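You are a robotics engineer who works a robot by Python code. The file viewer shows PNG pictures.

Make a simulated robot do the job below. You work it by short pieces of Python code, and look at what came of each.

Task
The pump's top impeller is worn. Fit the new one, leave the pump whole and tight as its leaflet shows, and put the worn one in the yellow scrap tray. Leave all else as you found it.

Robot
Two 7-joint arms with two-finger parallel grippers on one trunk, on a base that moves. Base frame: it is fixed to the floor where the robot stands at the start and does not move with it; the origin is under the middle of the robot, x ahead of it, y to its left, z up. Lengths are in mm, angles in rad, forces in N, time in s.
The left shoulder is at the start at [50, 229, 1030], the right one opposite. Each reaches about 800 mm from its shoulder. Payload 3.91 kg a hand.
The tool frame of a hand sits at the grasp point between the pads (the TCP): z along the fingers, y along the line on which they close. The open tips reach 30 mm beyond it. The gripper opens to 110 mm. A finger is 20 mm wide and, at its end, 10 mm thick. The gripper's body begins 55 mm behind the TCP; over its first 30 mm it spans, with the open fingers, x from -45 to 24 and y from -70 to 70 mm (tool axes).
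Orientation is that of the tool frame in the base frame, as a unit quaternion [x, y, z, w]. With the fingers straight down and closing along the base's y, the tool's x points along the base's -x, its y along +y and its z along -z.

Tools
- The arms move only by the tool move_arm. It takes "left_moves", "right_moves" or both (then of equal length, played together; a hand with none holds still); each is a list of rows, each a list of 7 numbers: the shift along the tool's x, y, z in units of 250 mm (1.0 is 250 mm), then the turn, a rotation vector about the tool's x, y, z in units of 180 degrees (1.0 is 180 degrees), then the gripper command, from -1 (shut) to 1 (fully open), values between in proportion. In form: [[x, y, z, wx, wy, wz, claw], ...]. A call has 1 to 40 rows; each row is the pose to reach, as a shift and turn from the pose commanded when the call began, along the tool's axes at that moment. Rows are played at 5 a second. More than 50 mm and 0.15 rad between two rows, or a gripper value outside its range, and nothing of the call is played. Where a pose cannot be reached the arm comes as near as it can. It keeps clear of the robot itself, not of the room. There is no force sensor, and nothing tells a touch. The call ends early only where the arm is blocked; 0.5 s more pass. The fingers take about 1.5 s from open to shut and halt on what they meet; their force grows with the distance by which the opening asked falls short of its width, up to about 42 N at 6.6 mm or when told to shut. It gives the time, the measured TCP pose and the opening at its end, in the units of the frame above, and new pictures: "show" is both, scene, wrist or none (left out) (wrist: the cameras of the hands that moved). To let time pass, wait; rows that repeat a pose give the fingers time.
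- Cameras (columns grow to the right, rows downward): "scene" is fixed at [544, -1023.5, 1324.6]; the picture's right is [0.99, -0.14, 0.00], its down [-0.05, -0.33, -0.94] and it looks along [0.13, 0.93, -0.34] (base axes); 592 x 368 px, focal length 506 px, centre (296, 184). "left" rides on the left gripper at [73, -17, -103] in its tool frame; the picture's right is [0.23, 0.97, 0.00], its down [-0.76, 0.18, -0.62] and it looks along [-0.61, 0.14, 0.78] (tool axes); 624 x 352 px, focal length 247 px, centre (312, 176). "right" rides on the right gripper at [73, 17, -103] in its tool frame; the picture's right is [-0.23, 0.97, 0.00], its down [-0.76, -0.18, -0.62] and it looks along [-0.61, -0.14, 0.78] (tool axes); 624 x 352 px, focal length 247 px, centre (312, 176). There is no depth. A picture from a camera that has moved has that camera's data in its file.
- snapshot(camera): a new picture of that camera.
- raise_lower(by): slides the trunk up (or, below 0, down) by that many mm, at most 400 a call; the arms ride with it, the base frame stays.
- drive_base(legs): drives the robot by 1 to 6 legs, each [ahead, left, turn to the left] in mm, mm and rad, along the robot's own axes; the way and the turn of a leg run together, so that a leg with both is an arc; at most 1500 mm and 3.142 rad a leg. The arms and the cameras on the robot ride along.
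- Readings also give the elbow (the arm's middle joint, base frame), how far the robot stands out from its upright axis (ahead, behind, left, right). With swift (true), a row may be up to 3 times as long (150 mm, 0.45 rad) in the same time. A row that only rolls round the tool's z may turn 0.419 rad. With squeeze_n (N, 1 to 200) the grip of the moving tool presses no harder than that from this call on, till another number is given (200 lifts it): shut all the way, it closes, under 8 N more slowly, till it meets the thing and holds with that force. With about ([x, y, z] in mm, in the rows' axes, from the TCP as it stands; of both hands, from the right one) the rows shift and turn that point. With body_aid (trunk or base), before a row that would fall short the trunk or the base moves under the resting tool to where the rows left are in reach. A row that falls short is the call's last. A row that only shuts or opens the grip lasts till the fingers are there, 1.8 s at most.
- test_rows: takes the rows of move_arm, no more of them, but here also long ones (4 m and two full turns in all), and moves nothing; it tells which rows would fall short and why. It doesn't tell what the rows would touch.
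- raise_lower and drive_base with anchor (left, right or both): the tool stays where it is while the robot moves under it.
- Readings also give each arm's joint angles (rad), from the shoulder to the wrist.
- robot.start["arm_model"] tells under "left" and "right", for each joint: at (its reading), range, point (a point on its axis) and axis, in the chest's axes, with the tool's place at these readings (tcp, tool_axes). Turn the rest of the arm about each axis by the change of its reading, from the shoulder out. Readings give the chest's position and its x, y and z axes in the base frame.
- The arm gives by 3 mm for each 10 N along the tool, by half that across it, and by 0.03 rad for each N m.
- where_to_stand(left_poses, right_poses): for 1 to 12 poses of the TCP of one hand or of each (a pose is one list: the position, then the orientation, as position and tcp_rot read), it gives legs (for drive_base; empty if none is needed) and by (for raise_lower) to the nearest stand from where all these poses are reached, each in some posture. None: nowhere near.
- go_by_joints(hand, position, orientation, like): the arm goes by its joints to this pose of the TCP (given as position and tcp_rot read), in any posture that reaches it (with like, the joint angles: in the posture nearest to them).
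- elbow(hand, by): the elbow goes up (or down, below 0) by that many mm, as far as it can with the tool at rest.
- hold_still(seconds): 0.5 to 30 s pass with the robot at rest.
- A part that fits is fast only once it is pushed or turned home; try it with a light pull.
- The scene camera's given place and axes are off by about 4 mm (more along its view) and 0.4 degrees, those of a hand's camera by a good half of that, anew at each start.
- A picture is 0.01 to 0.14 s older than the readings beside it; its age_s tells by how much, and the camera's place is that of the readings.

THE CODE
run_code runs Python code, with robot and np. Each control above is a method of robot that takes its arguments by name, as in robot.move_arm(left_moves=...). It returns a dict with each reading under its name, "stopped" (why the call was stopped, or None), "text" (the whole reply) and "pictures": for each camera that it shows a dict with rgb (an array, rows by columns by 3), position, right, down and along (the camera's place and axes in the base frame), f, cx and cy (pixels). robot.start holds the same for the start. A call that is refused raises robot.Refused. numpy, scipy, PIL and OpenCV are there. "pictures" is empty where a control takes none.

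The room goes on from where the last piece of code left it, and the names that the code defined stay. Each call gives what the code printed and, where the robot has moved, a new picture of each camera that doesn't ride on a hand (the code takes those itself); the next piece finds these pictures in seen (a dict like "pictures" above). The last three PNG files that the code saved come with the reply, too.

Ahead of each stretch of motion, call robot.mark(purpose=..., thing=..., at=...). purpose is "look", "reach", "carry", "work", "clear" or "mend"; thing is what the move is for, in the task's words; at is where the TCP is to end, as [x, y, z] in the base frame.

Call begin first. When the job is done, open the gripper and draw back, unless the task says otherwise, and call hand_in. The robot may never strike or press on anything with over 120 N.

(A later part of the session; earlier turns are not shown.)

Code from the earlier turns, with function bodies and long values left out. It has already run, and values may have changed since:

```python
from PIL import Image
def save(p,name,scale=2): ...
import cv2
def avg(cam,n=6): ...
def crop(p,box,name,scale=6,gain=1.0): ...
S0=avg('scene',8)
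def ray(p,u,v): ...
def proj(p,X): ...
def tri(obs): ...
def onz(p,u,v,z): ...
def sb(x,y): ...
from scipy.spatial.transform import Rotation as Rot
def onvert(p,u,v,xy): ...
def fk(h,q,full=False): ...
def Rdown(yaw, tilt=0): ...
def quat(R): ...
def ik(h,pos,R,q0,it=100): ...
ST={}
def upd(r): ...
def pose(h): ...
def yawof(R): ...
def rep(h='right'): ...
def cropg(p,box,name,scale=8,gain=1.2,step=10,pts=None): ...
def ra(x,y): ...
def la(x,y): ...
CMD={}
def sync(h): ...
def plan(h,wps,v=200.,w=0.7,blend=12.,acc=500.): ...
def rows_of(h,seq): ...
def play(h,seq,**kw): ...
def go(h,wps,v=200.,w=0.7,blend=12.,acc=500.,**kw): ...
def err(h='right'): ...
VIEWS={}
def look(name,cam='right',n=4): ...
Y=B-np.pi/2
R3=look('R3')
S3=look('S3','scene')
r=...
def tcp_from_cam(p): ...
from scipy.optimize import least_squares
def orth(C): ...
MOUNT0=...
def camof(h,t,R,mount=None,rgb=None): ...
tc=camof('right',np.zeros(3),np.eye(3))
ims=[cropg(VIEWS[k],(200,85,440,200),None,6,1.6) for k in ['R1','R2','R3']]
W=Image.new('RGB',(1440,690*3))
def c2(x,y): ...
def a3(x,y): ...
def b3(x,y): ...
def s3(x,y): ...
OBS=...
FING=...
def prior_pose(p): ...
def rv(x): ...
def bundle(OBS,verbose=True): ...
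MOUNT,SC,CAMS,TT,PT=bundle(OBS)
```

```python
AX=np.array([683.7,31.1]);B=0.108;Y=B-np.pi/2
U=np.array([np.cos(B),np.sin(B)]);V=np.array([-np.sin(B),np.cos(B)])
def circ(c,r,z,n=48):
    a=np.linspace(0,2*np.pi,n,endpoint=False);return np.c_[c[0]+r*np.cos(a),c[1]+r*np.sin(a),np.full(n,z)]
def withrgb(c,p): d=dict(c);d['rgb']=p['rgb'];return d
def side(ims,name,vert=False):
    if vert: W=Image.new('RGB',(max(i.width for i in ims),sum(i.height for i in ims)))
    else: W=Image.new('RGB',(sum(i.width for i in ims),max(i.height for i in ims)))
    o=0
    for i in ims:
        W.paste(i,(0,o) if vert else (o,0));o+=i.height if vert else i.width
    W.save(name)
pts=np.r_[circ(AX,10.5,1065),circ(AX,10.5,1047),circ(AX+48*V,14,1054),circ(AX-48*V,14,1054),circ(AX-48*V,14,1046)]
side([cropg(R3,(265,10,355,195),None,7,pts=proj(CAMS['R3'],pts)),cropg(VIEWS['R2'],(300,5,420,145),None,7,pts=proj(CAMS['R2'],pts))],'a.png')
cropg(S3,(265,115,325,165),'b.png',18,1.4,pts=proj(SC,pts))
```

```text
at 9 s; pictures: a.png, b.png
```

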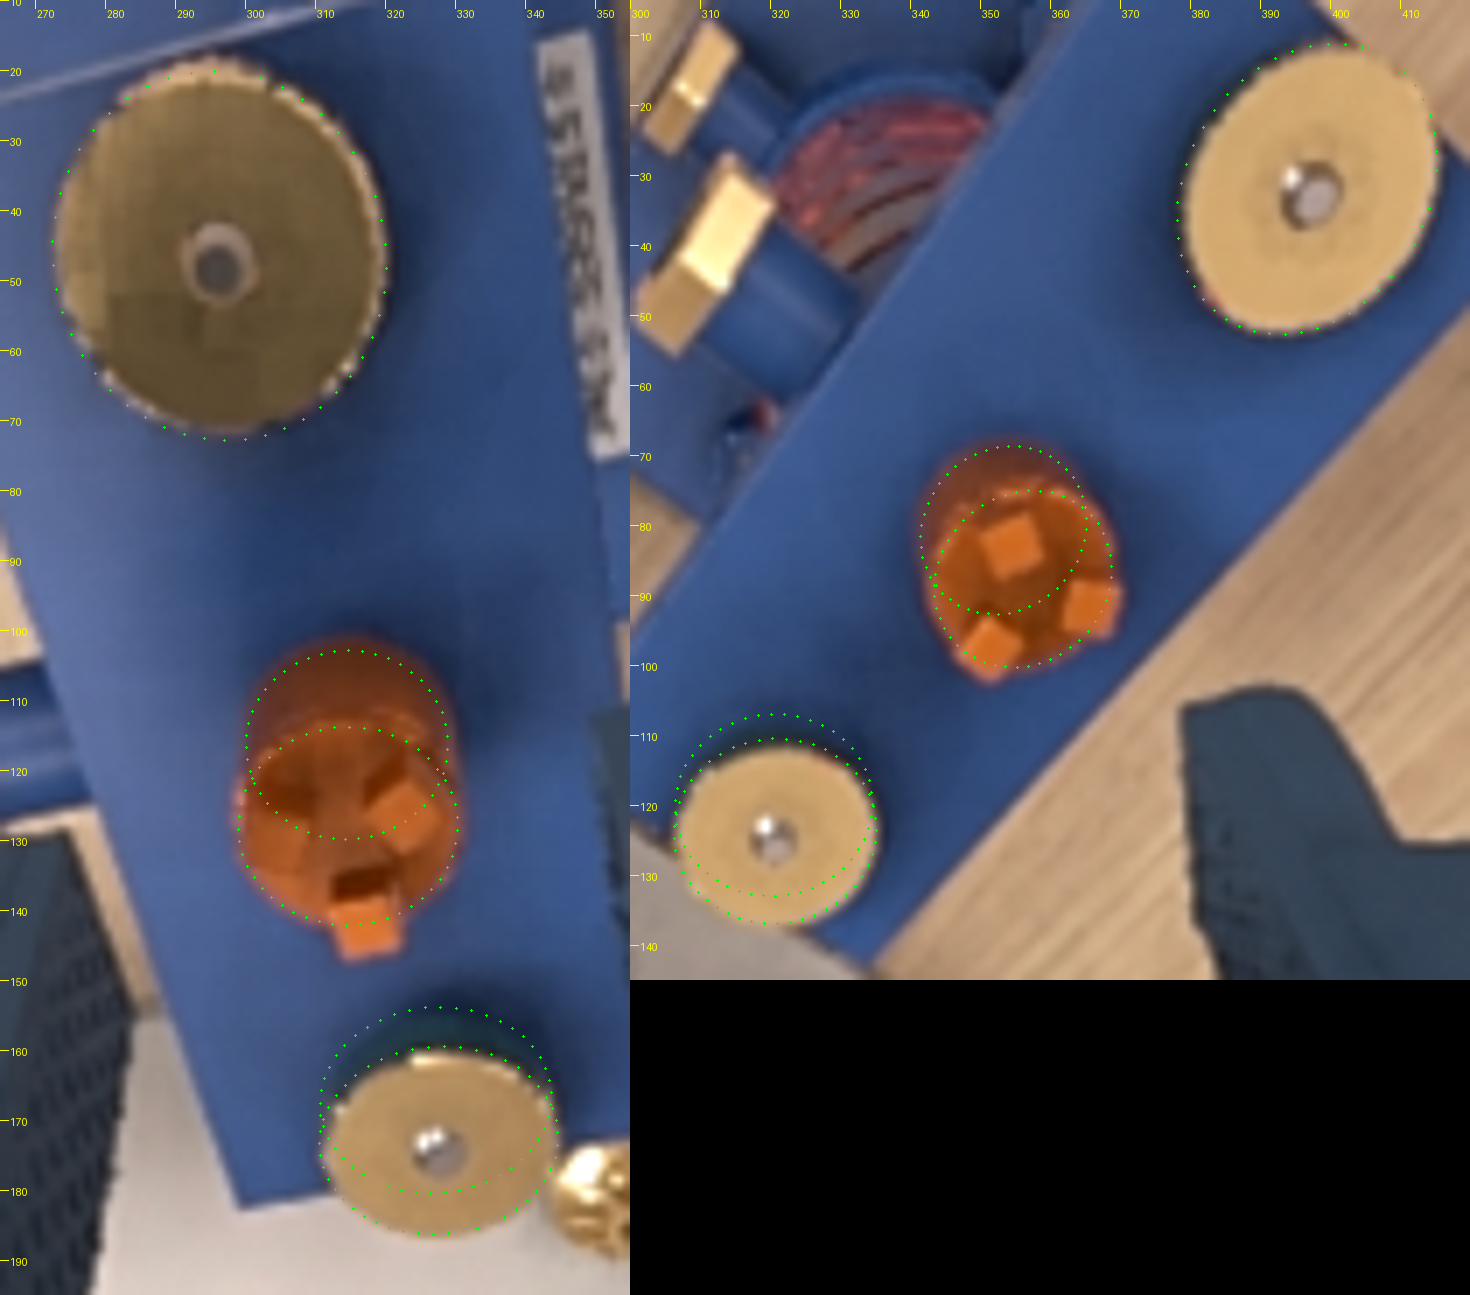

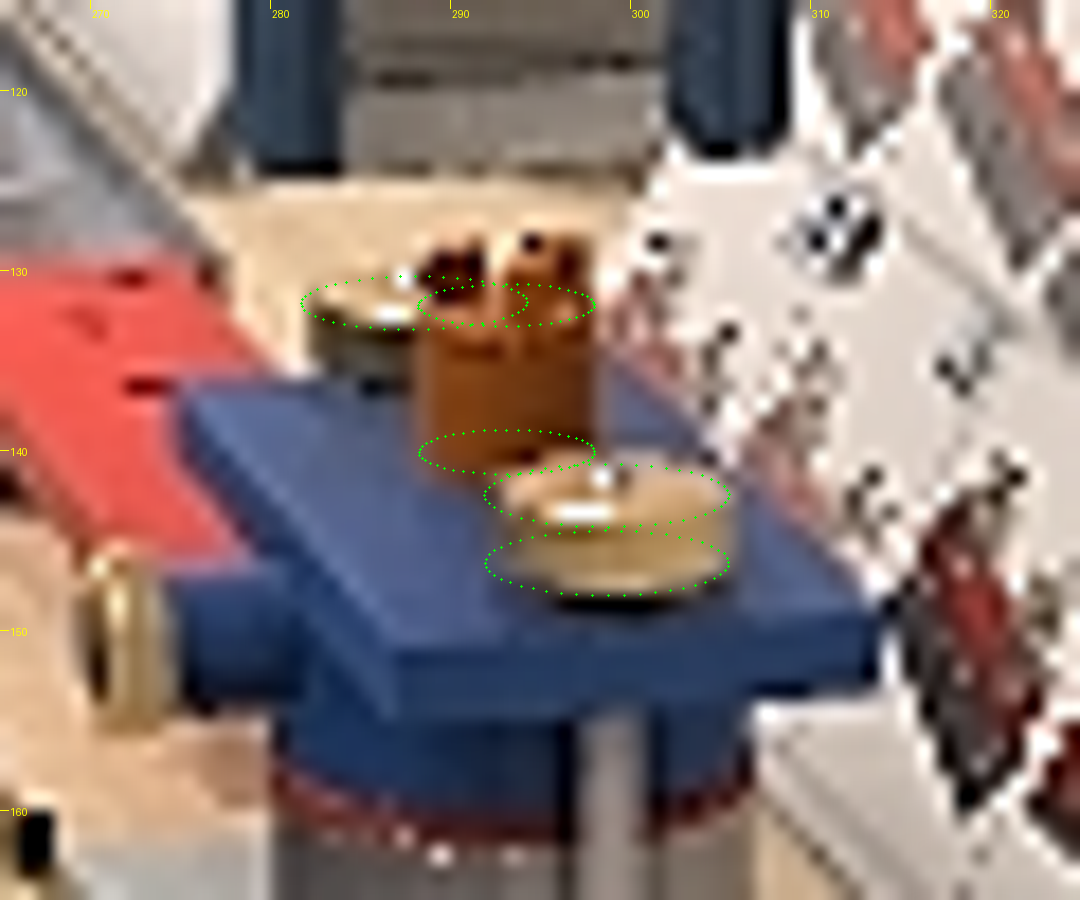

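```python
def grip(h,w,n=1,**kw):
    p,R=CMD[h];return play(h,[(p,R,w)]*n,**kw)
def look(name,cam='right',n=4):
    p=avg(cam,n)
    if cam!='scene':
        p['tcp']=pose(cam);p['w']=ST[cam+'_grip_width'];p['cmd']=(CMD[cam][0].copy(),CMD[cam][1].copy())
    p['cam']=cam;VIEWS[name]=p
    if cam!='scene':
        p['est']=prior_pose(p);CAMS[name]=camof(cam,*p['est'])
        print(name,'est-cmd',p['est'][0]-p['cmd'][0],'rot mrad',Rot.from_matrix(p['est'][1]@p['cmd'][1].T).as_rotvec()*1000,'w',p['w'])
    return p
robot.mark(purpose='reach',thing="pump's coupling",at=[683.4,30.8,1078])
go('right',[((683.4,30.8,1100),Y,36),((683.4,30.8,1078),Y,36)],v=80,blend=4);err()
a=look('R4')
grip('right',0,squeeze_n=25);err()
b=look('R5')
side([cropg(a,(230,60,400,230),None,4,pts=proj(CAMS['R4'],circ(AX,11,1064))),cropg(b,(230,60,400,230),None,4,pts=proj(CAMS['R5'],circ(AX,11,1064)))],'a.png')
```

```text
meas-cmd [-0.2  0.6  0.4] [0.007, 0.0018, -0.0005] w 36.3 t 10.2
R4 est-cmd [0.4  0.96 1.02] rot mrad [ 4.83  0.97 -0.79] w 36.3
  meas-cmd [-0.2  0.7  0.5] [0.007, 0.0018, -0.0005] w 21.0 t 11.2
R5 est-cmd [0.41 1.03 1.08] rot mrad [ 4.86  0.9  -0.73] w 21.0
at 11 s; pictures: scene, a.png
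```

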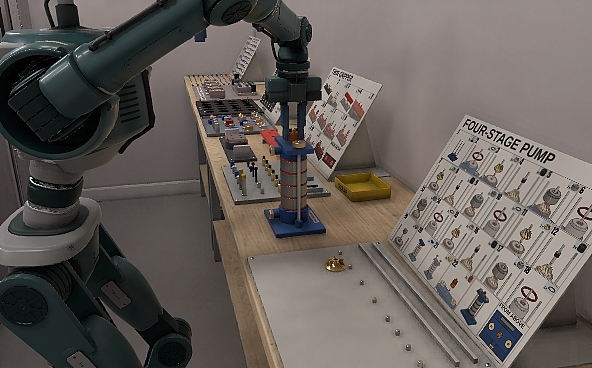

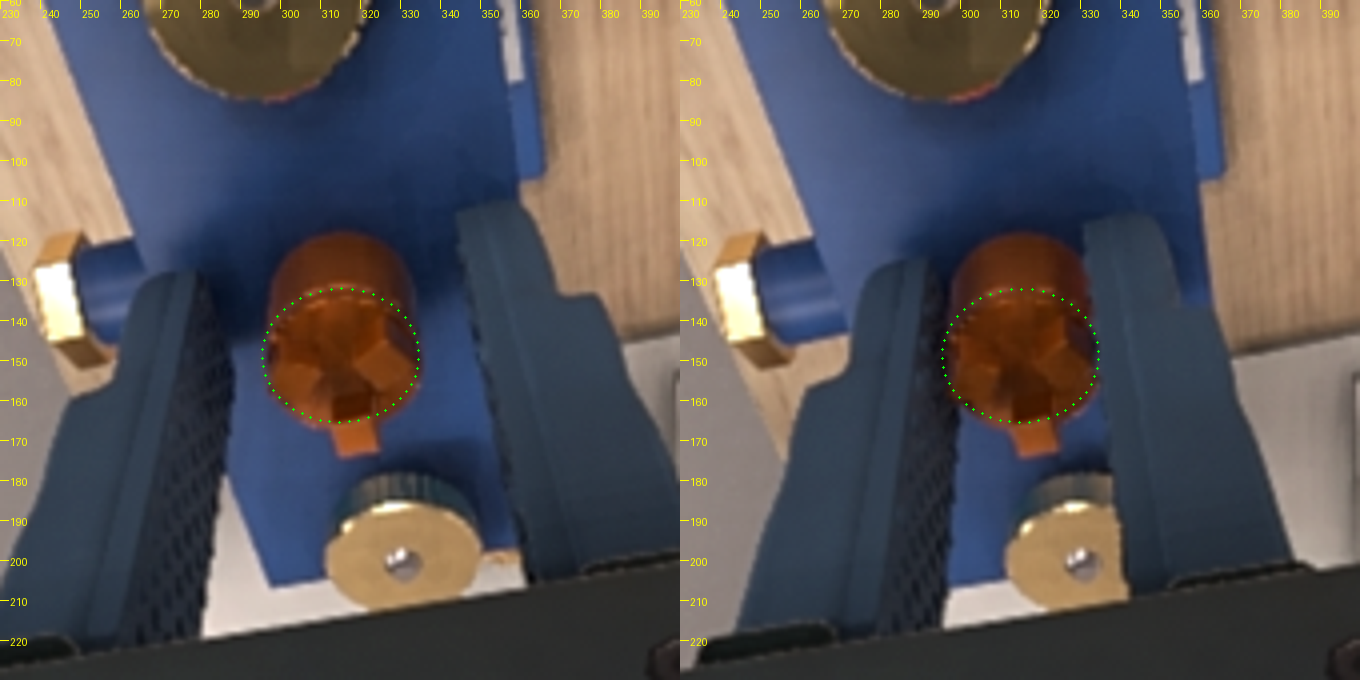

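```python
def rel(h,d,v=30,**kw): return go(h,[(CMD[h][0]+np.array(d,float),None)],v=v,**kw)
robot.mark(purpose='work',thing="pump's coupling",at=[683.4,30.8,1110])
rel('right',[0,0,5],v=12);err()
c=look('R6')
side([cropg(b,(230,20,400,230),None,4),cropg(c,(230,20,400,230),None,4)],'a.png')
```

```text
meas-cmd [ 0.5  1.5 -2.6] [0.0055, 0.0031, -0.0005] w 20.9 t 12.2
R6 est-cmd [ 0.44  0.93 -1.66] rot mrad [ 3.74  2.02 -0.32] w 20.9
at 12 s; pictures: scene, a.png
```

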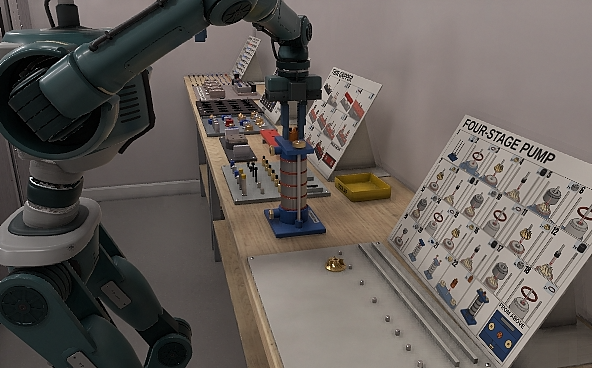

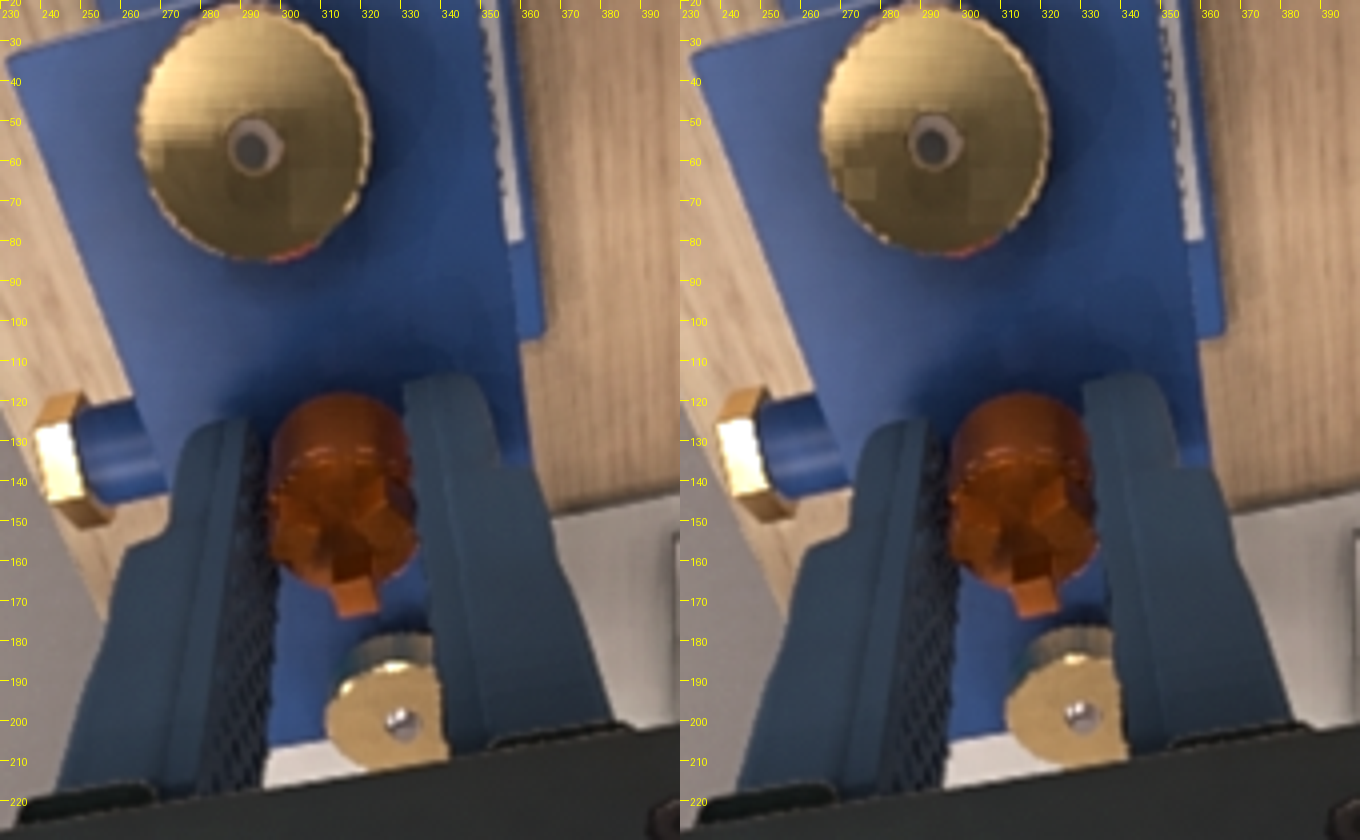

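```python
go('right',[((683.4,30.8,1108),Y)],v=25);err()
c=look('R7');S7=look('S7','scene')
side([cropg(c,(230,0,400,230),None,4),cropg(S7,(260,100,325,175),None,12,1.4)],'a.png')
```

```text
meas-cmd [ 0.3  1.  -1.5] [0.007, 0.0018, -0.0005] w 20.9 t 13.9
R7 est-cmd [ 0.17  0.64 -0.54] rot mrad [ 4.72  0.74 -0.18] w 20.9
at 14 s; pictures: scene, a.png
```

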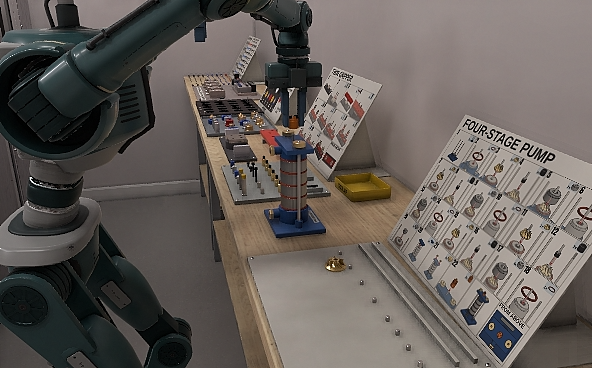

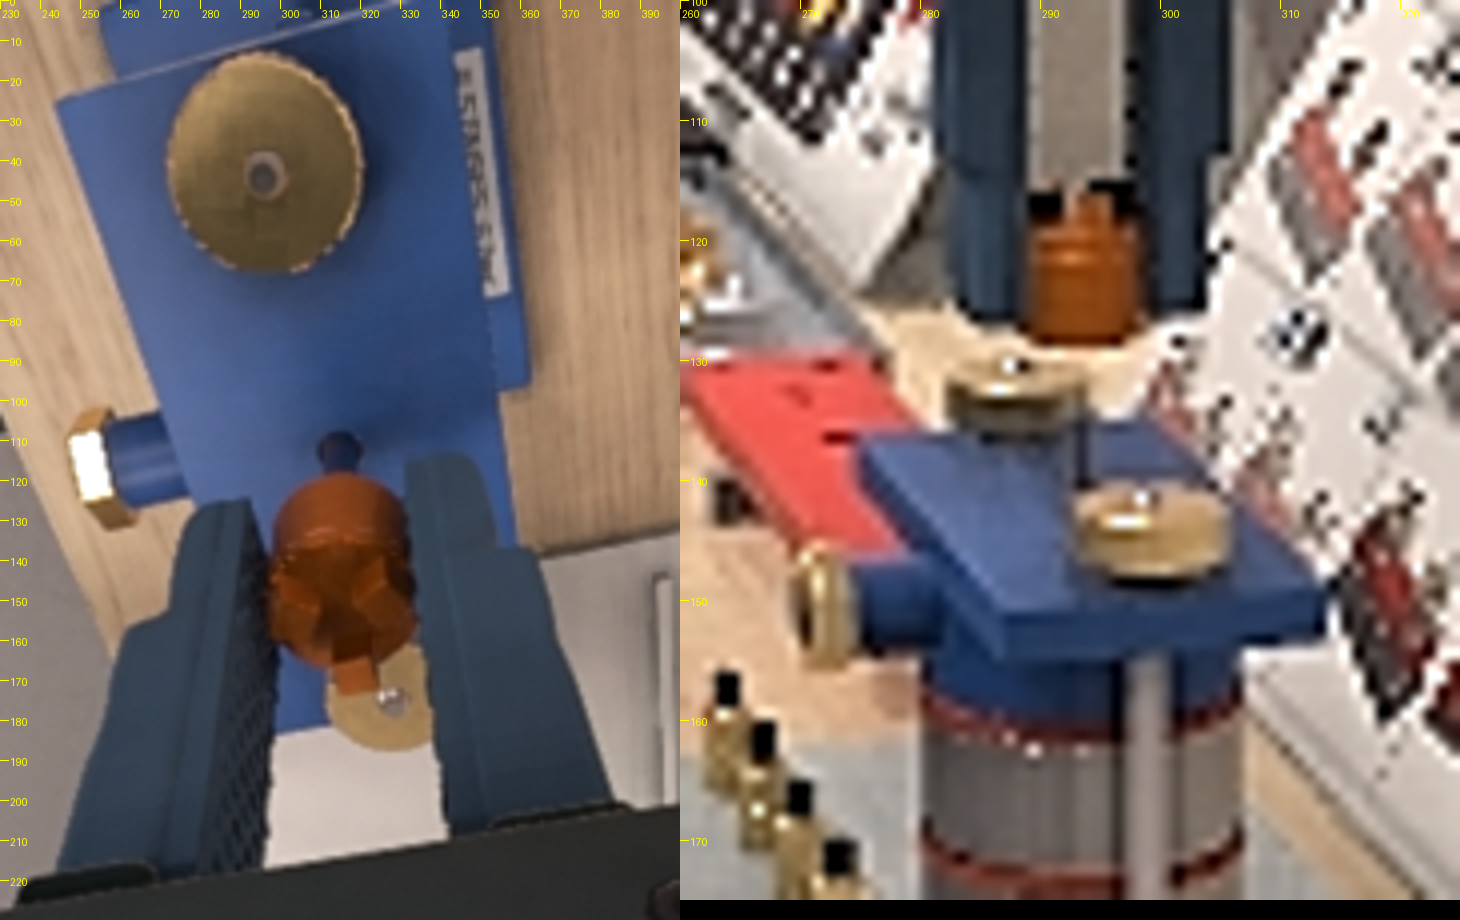

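```python
def uv(u,v,z): return np.r_[AX+u*U+v*V,z]
def touv(X): 
    X=np.asarray(X);d=X[...,:2]-AX;return np.stack([d@U,d@V,X[...,2]],-1)
SPOT=dict(coup=(-100,-195),nutN=(-40,-195),nutF=(-100,-240),seal=(-45,-245),gasket=(-70,-300),casing=(-70,-370),head=(-55,-462),spacer=(5,-290))
robot.mark(purpose='carry',thing="pump's coupling",at=uv(*SPOT['coup'],890).tolist())
go('right',[(uv(-40,-120,1112),Y),(uv(*SPOT['coup'],1010),Y),(uv(*SPOT['coup'],905),Y)],v=200,blend=20);err();rep()
c=look('R8');S8=look('S8','scene');save(c,'a.png')
cropg(S8,(225,170,345,300),'b.png',8,1.3)
```

```text
meas-cmd [-0.5   1.64 -0.1 ] [0.0058, -0.0025, -0.0019] w 20.9 t 16.7
right pos [ 604.8 -171.9  904.9] yaw -1.465 z [0.0025, 0.0058, -1.0] w 20.9 q [ 1.83  0.81 -2.19  2.11 -1.64  1.1  -0.42] chest [232.8, 21.4, 1182.9] t 16.7 stop None
R8 est-cmd [-0.5   1.25 -0.19] rot mrad [ 4.06 -0.46 -1.25] w 20.9
at 17 s; pictures: scene, a.png, b.png
```

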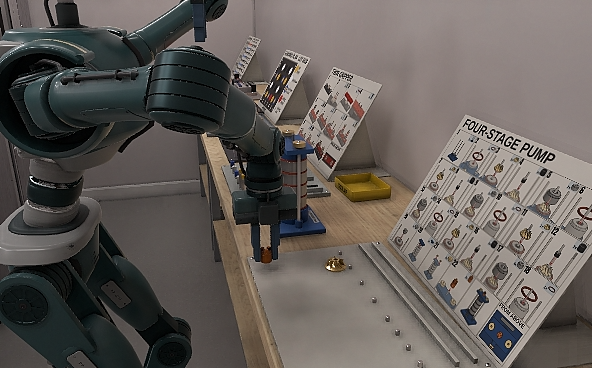

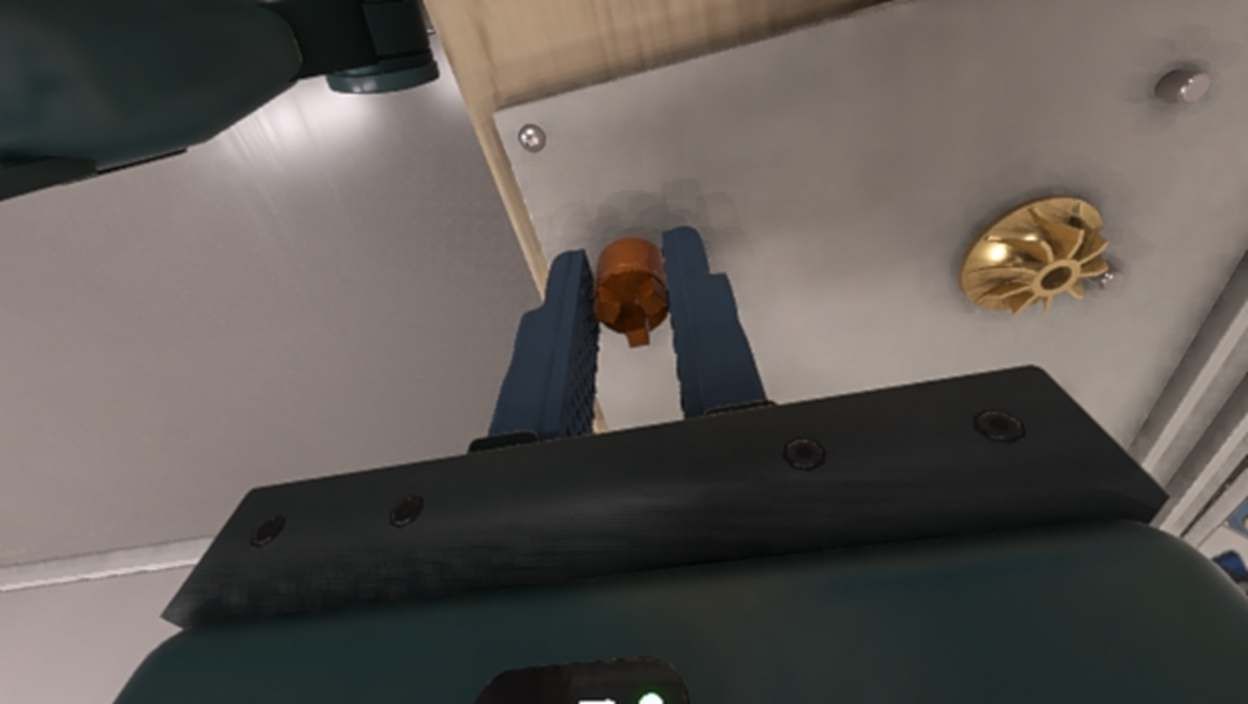

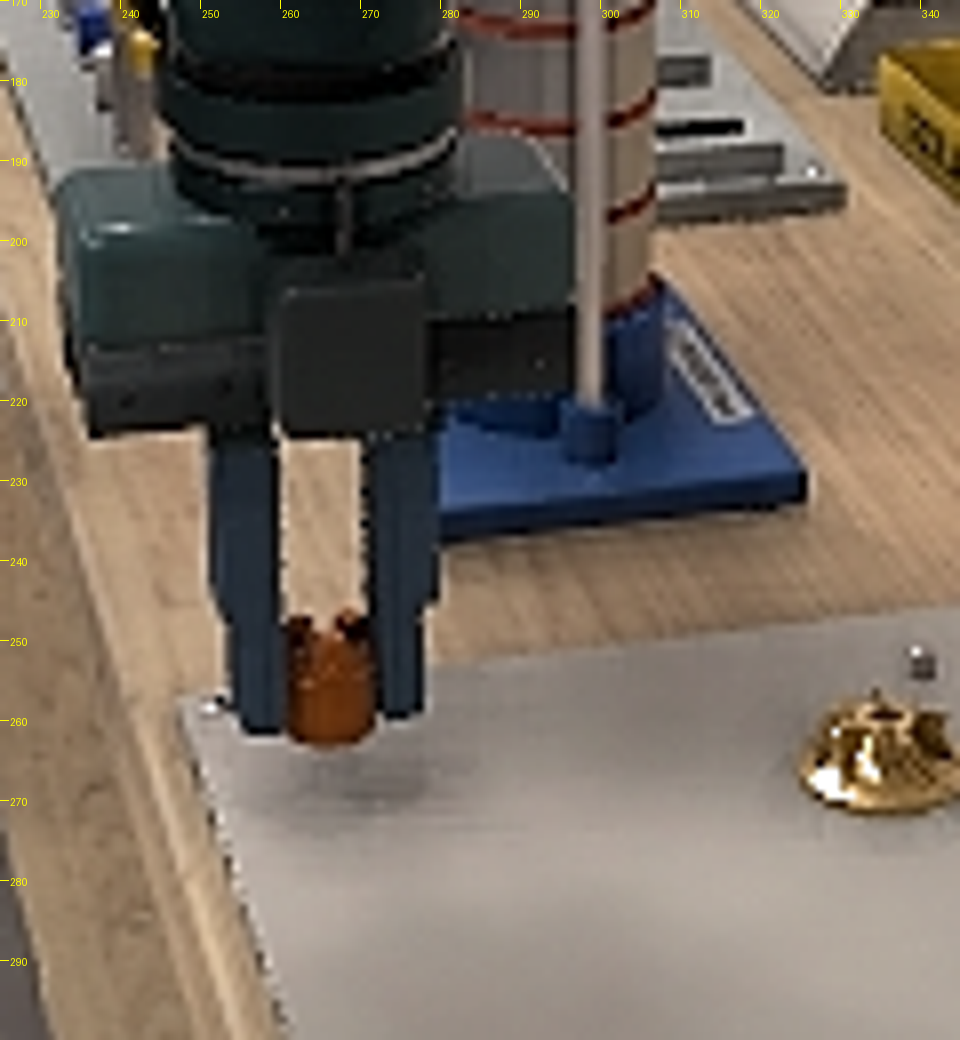

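```python
side([cropg(c,(235,40,290,90),None,10),cropg(c,(470,20,620,165),None,7)],'a.png')
side([cropg(VIEWS['R3'],(240,100,440,200),None,7),cropg(VIEWS['R7'],(240,100,440,200),None,7)],'b.png',True)
```

```text
at 17 s; pictures: a.png, b.png
```

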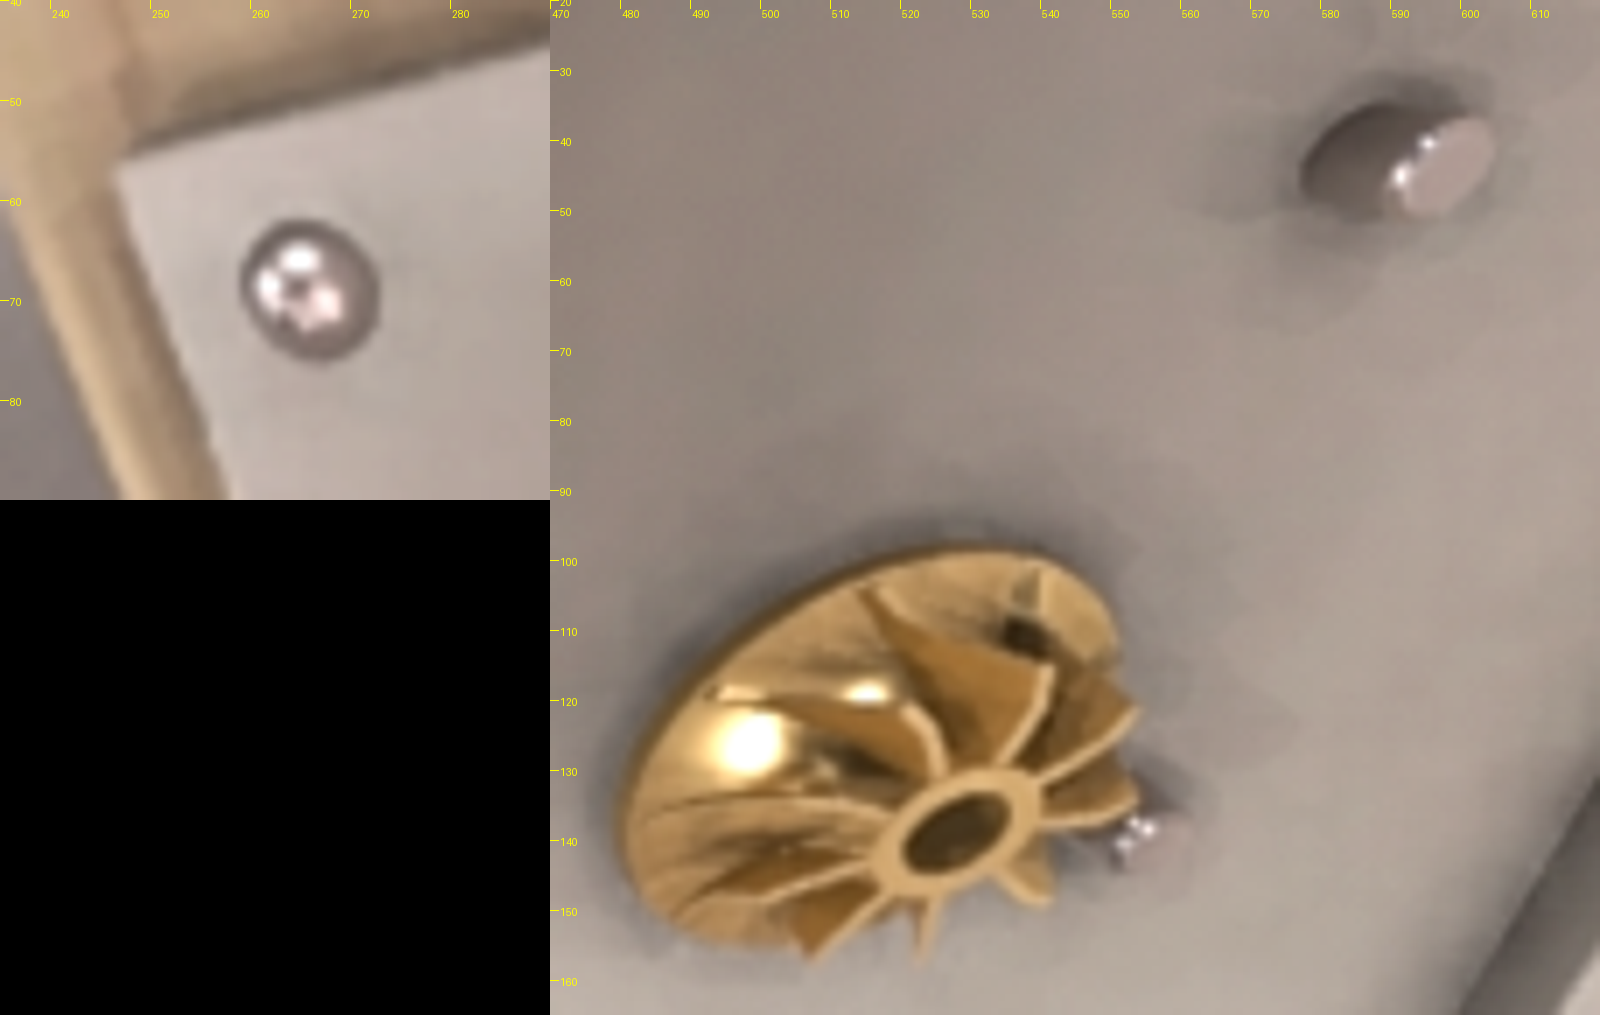

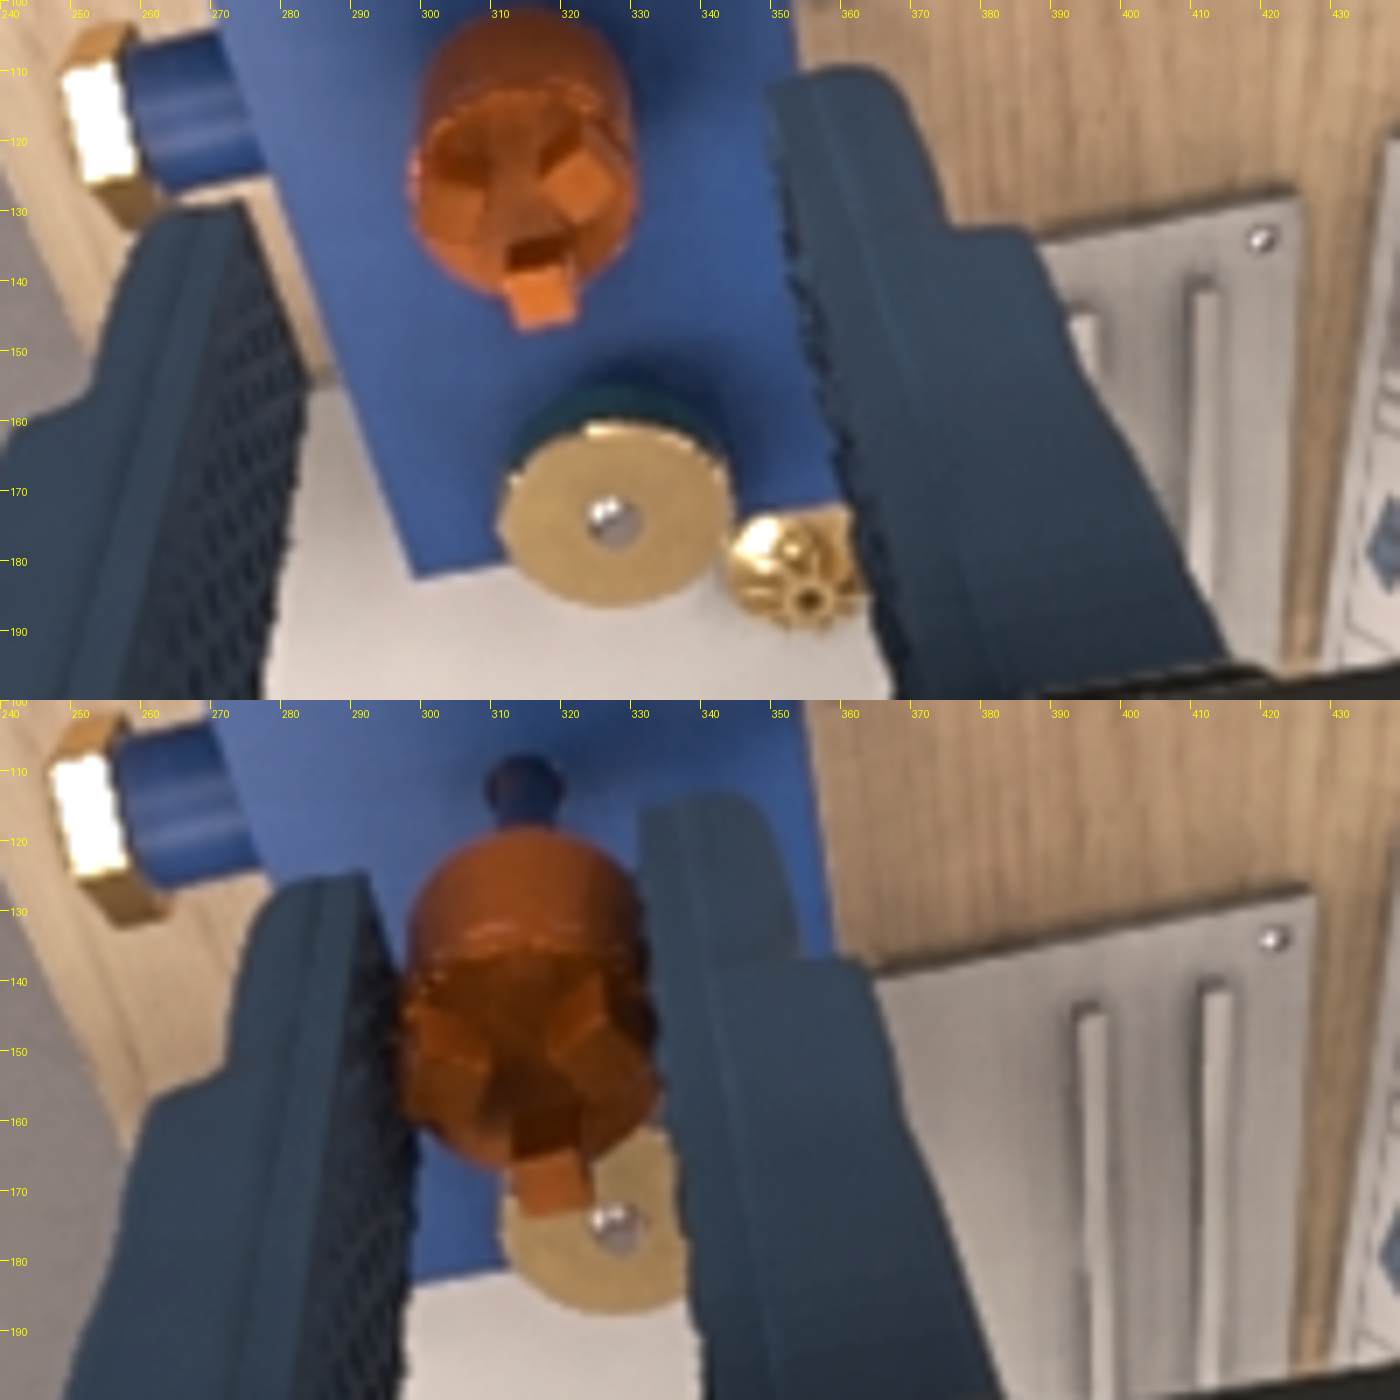

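```python
OBS['scr1']['R8']=(235+310/10,40+290/10)
OBS['impB']['R8']=(470+(956-550)/7,20+832/7)
OBS['pc1']={'R8':(235+11.3,40+17.2),'R2':c2(91,412),'R1':ra(170,102),'L1':la(270,58),'S0':sb(58,1138)}
OBS['peg1']={'R8':(470+(1448-550)/7,20+166/7),'R2':c2(579,863),'L1':la(275,655),'R1':ra(270,772)}
MOUNT,SC,CAMS2,TT,PT=bundle(OBS);CAMS.update(CAMS2)
print((PT['rodF']+PT['rodN'])/2)
```

```text
cost 36.79817528251908 n 189 mountR [-0.23 -1.65  1.07  1.86 -2.54  0.38] mountL [-1.44 -1.85 -3.33  0.83  2.69 -0.25] scene [ 0.67  8.19 -2.    2.28  0.69 -0.17] gap 2.2781510029992034
L1 [ 497.22  135.38 1278.29] 
R0 [ 330.47 -121.34 1178.87] 
R1 [ 563.64 -100.34 1328.88] 
R2 [ 659.81    5.57 1169.6 ] (array([-0.19,  0.57, -0.4 ]), array([ 1.02, -0.47,  0.79]))
R3 [ 684.42   35.26 1112.  ] (array([ 0.92,  0.76, -0.  ]), array([ 5.3 , -0.22, -3.42]))
R8 [ 604.44 -172.42  904.71] (array([-0.86,  1.12, -0.29]), array([ 3.97, -0.29, -1.57]))
rodF [ 678.71   78.79 1056.03] {'R1': [0.3, 0.3], 'L1': [0.1, 0.2], 'R2': [-0.4, -0.1], 'R3': [0.1, -0.0]}
rodN [ 689.14  -16.63 1056.52] {'R1': [0.0, 0.3], 'R2': [0.1, -0.3], 'R3': [-0.1, 0.2], 'S0': [0.2, 0.3]}
hFF [ 648.24   89.36 1039.95] {'L1': [-0.4, 0.6], 'R3': [-0.0, -0.1], 'S0': [-0.6, 0.5]}
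hFB [ 705.8    95.92 1041.5 ] {'L1': [0.2, -0.1], 'R2': [0.1, -0.2], 'R3': [0.1, 0.2]}
hNF [ 662.13  -34.11 1041.43] {'R1': [-0.3, -0.6], 'R2': [0.3, 0.2], 'R3': [-0.1, -0.0], 'S0': [0.0, -0.2]}
hNB [ 719.48  -27.09 1041.91] {'R1': [0.2, 0.0], 'R2': [-0.1, 0.0], 'S0': [0.1, 0.1]}
scr1 [ 580.63 -135.51  858.47] {'R1': [0.2, 0.1], 'L1': [0.5, -0.0], 'R0': [0.1, -0.1], 'S0': [-0.0, 0.1], 'R2': [0.2, 0.3], 'R8': [-0.1, 0.2]}
scr2 [ 841.06 -107.03  858.53] {'R1': [0.3, -0.0], 'S0': [-0.1, 0.1], 'R2': [-0.3, 0.1], 'R3': [0.2, 0.0]}
impB [ 733.68 -191.17  873.97] {'R1': [0.0, 0.1], 'L1': [0.2, 0.0], 'S0': [-0.1, 0.1], 'R2': [0.1, 0.0], 'R3': [-0.1, 0.0], 'R8': [-0.0, 0.1]}
bNF [637.13 -43.92 861.24] {'R1': [0.2, -0.4], 'L1': [0.2, -0.8], 'S0': [0.8, -0.2], 'R2': [0.0, 0.2], 'R0': [-0.2, 0.2]}
bFF [622.34  92.66 863.51] {'R1': [-0.3, -0.2], 'L1': [-0.6, -0.1], 'S0': [-0.1, -0.2], 'R3': [0.1, -0.3]}
bNB [746.62 -32.42 862.  ] {'R1': [-0.3, -0.1], 'S0': [0.2, -0.2], 'R3': [-0.1, -0.1]}
peg1 [ 751.47 -141.77  867.96] {'R8': [-0.0, -0.0], 'R2': [-0.4, -0.3], 'L1': [0.0, 0.5], 'R1': [0.1, 0.5]}
jaw [ 684.63   23.98 1071.58] {'R2': [0.0, 0.2], 'R3': [-0.1, -0.1]}
pc1 [ 571.13 -128.14  857.29] {'R8': [0.1, -0.2], 'R2': [0.2, -0.1], 'R1': [-0.4, 0.1], 'L1': [-0.5, -0.3], 'S0': [-0.2, -0.2]}
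[ 683.93   31.08 1056.27]
at 17 s; pictures: none, as the robot has not moved
```

```python
go('right',[(uv(*SPOT['coup'],889.5),Y)],v=25);err()
d=look('R9')
def track(a,b,uv0,r=8):
    A=cv2.cvtColor(a['rgb'],cv2.COLOR_RGB2GRAY);Bq=cv2.cvtColor(b['rgb'],cv2.COLOR_RGB2GRAY)
    p0=np.float32(uv0).reshape(-1,1,2)-.5
    p1,st,e=cv2.calcOpticalFlowPyrLK(A,Bq,p0,None,winSize=(2*r+1,2*r+1),maxLevel=2,criteria=(3,50,0.001))
    return p1.reshape(-1,2)+.5
def shift_from(a,b,cam,Xs,r=8):
    u0=proj(cam,np.array(Xs));u1=track(a,b,u0,r)
    def res(x):
        c=dict(cam);c['position']=cam['position']+x;return (proj(c,np.array(Xs))-u1).ravel()
    s=least_squares(res,np.zeros(3));return s.x,s.fun
print(shift_from(c,d,CAMS['R8'],[PT['scr1'],PT['impB'],PT['pc1']]))
side([cropg(c,(230,40,400,200),None,4),cropg(d,(230,40,400,200),None,4)],'a.png')
```

```text
meas-cmd [0.1  2.14 1.8 ] [0.0056, 0.0003, 0.0009] w 21.0 t 17.9
R9 est-cmd [0.25 0.98 1.08] rot mrad [4.4  0.04 0.61] w 21.0
(array([  0.6 ,  -0.34, -13.43]), array([-0.  ,  0.21,  0.08, -0.32, -0.07,  0.08]))
at 18 s; pictures: scene, a.png
```

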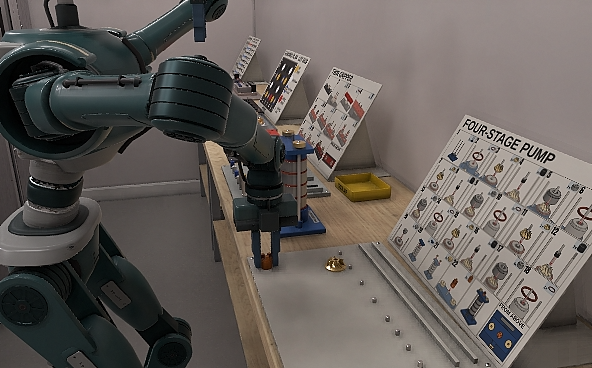

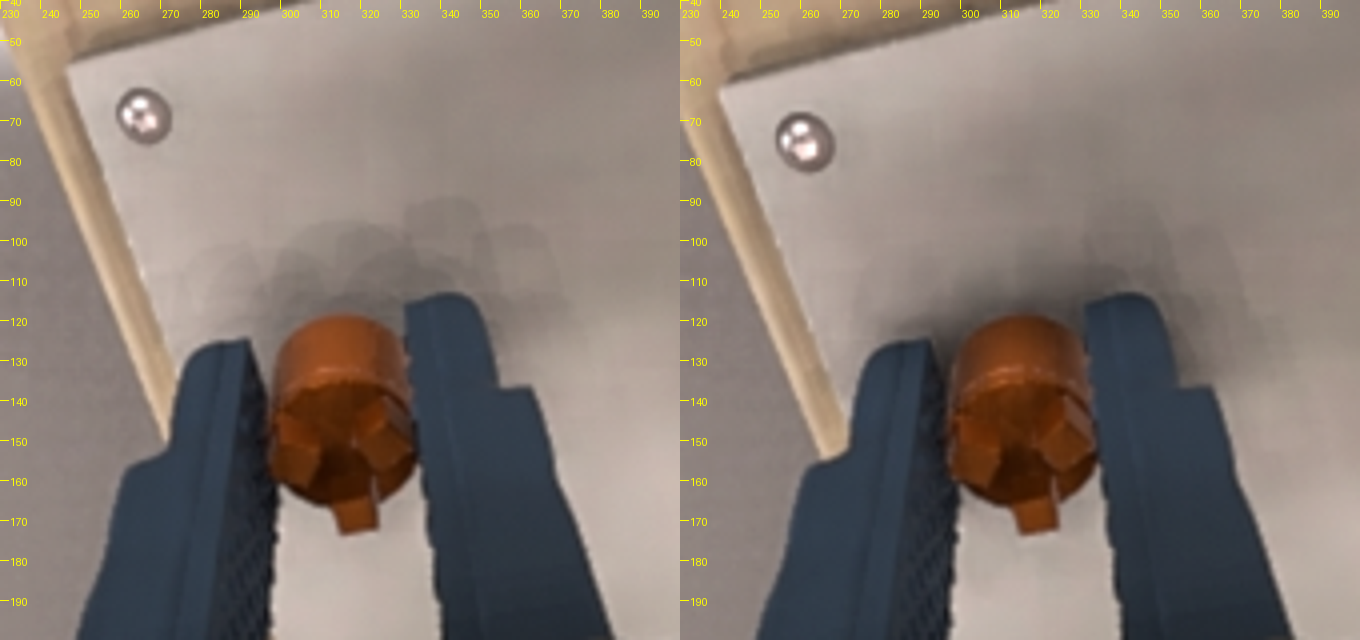

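```python
ZP=857.8
PLACED={'coup':(CMD['right'][0].copy(),Y)}
robot.mark(purpose='clear',thing="pump's coupling",at=uv(*SPOT['coup'],930).tolist())
grip('right',38)
e=look('R10')
RN=np.array([689.1,-16.7]);RF=np.array([678.7,78.8]);AX2=(RN+RF)/2
robot.mark(purpose='reach',thing="near thumb nut",at=[*RN,1074.5])
Y0=Y-3.25
seq=plan('right',[(uv(*SPOT['coup'],940),Y,38),(uv(-80,-185,1090),Y-1.3,40),(uv(-10,-65,1118),Y-2.7,40),((RN[0]-.3,RN[1]-.7,1100),Y0,40)],v=150,w=0.72,blend=12)
print(len(seq),robot.test_rows(right_moves=[[float(x) for x in r] for r in rows_of('right',seq)])['text'])
play('right',seq);err();rep();print(ST['text'])
a=look('R11');save(a,'a.png')
```

```text
R10 est-cmd [ 0.15  0.56 -0.02] rot mrad [3.55 0.68 0.59] w 38.4
26 right hand would fall short: row 25, 26 (row 25: joint 7 at its end (1 is at the shoulder); short by 1.0 mm and 0.471 rad; another posture of the arm reaches the last pose; with body_aid the robot looks for a place from which the rows are in reach)
  meas-cmd [0.9 0.6 1.1] [-0.0028, -0.0028, -0.0024] w 39.3 t 24.4
right pos [ 689.7  -16.8 1101.1] yaw 1.568 z [0.0028, -0.0028, -1.0] w 39.3 q [ 2.28  0.2  -2.18  1.56 -0.83  1.25  2.59] chest [233.6, 19.2, 1180.5] t 24.4 stop None
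clock: 24.4
left_position: [498.5, 133.3, 1277.9]
left_tcp_rot: [-0.001, 1.0, 0.001, 0.0]
left_grip_width: 110.0
left_joint angles: [2.114, 0.564, -1.114, 1.943, -0.794, 2.009, -1.468]
left_elbow: [510.3, 402.8, 1331.3]
right_position: [689.7, -16.8, 1101.1]
right_tcp_rot: [-0.706, 0.708, -0.002, 0.0]
right_grip_width: 39.3
right_joint angles: [2.283, 0.199, -2.176, 1.56, -0.826, 1.248, 2.588]
right_elbow: [525.1, -253.6, 1372.0]
right joints allow a turn about the tool's z of: [0.698, -5.76]
trunk travel left (down, up): [-400.0, 103.0]
robot x, y, heading: [231.9, 21.4, 0.003]
stands out: [511.0, 295.0, 447.0, 342.0]
chest position: [233.6, 19.2, 1180.5]
chest axes: [[1.0, 0.0014, 0.0], [-0.0014, 1.0, 0.0], [0.0, 0.0, 1.0]]
R11 est-cmd [0.17 0.68 0.82] rot mrad [-1.61 -0.67 -1.55] w 39.3
at 24 s; pictures: scene, a.png
```

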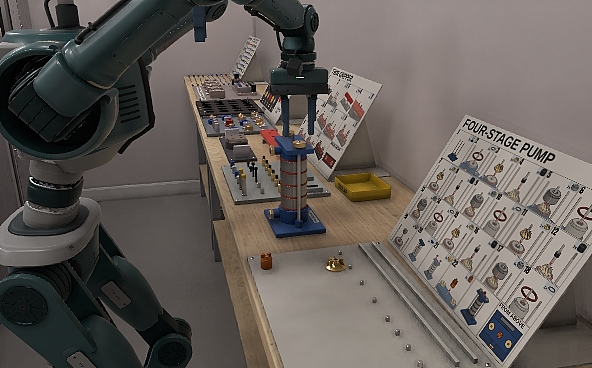

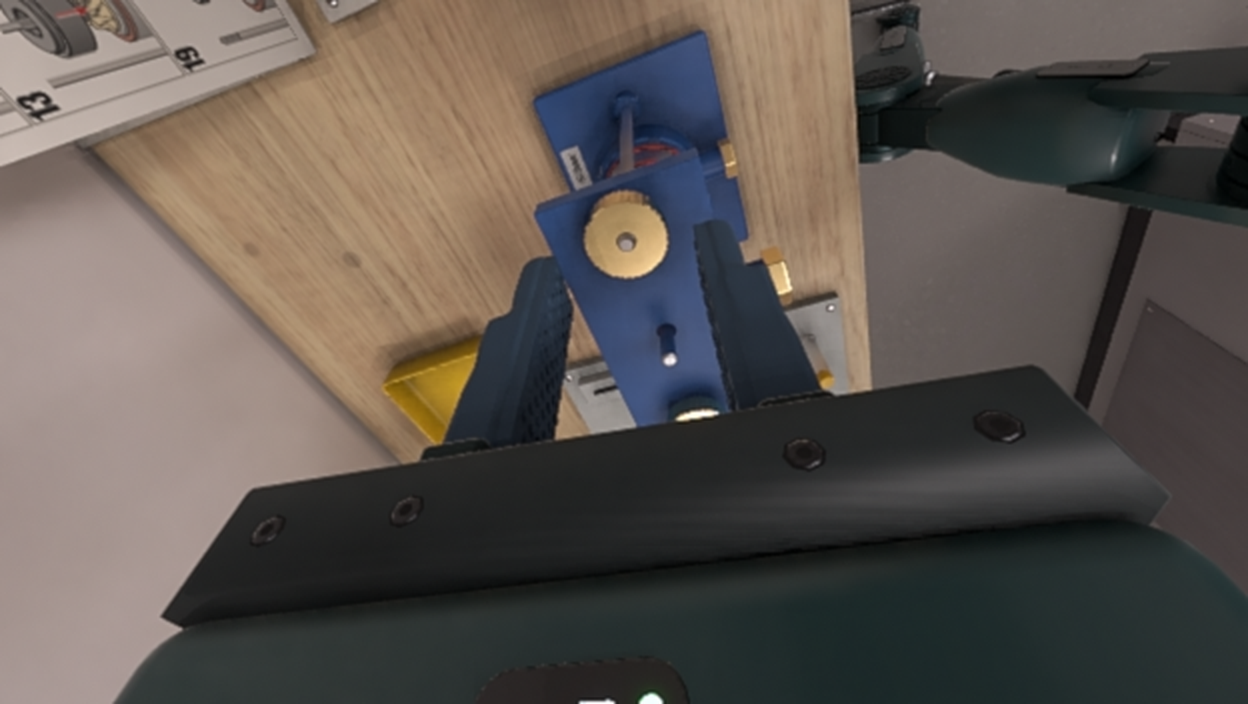

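```python
cropg(a,(255,10,425,215),'a.png',8)
```

```text
at 24 s; pictures: a.png
```

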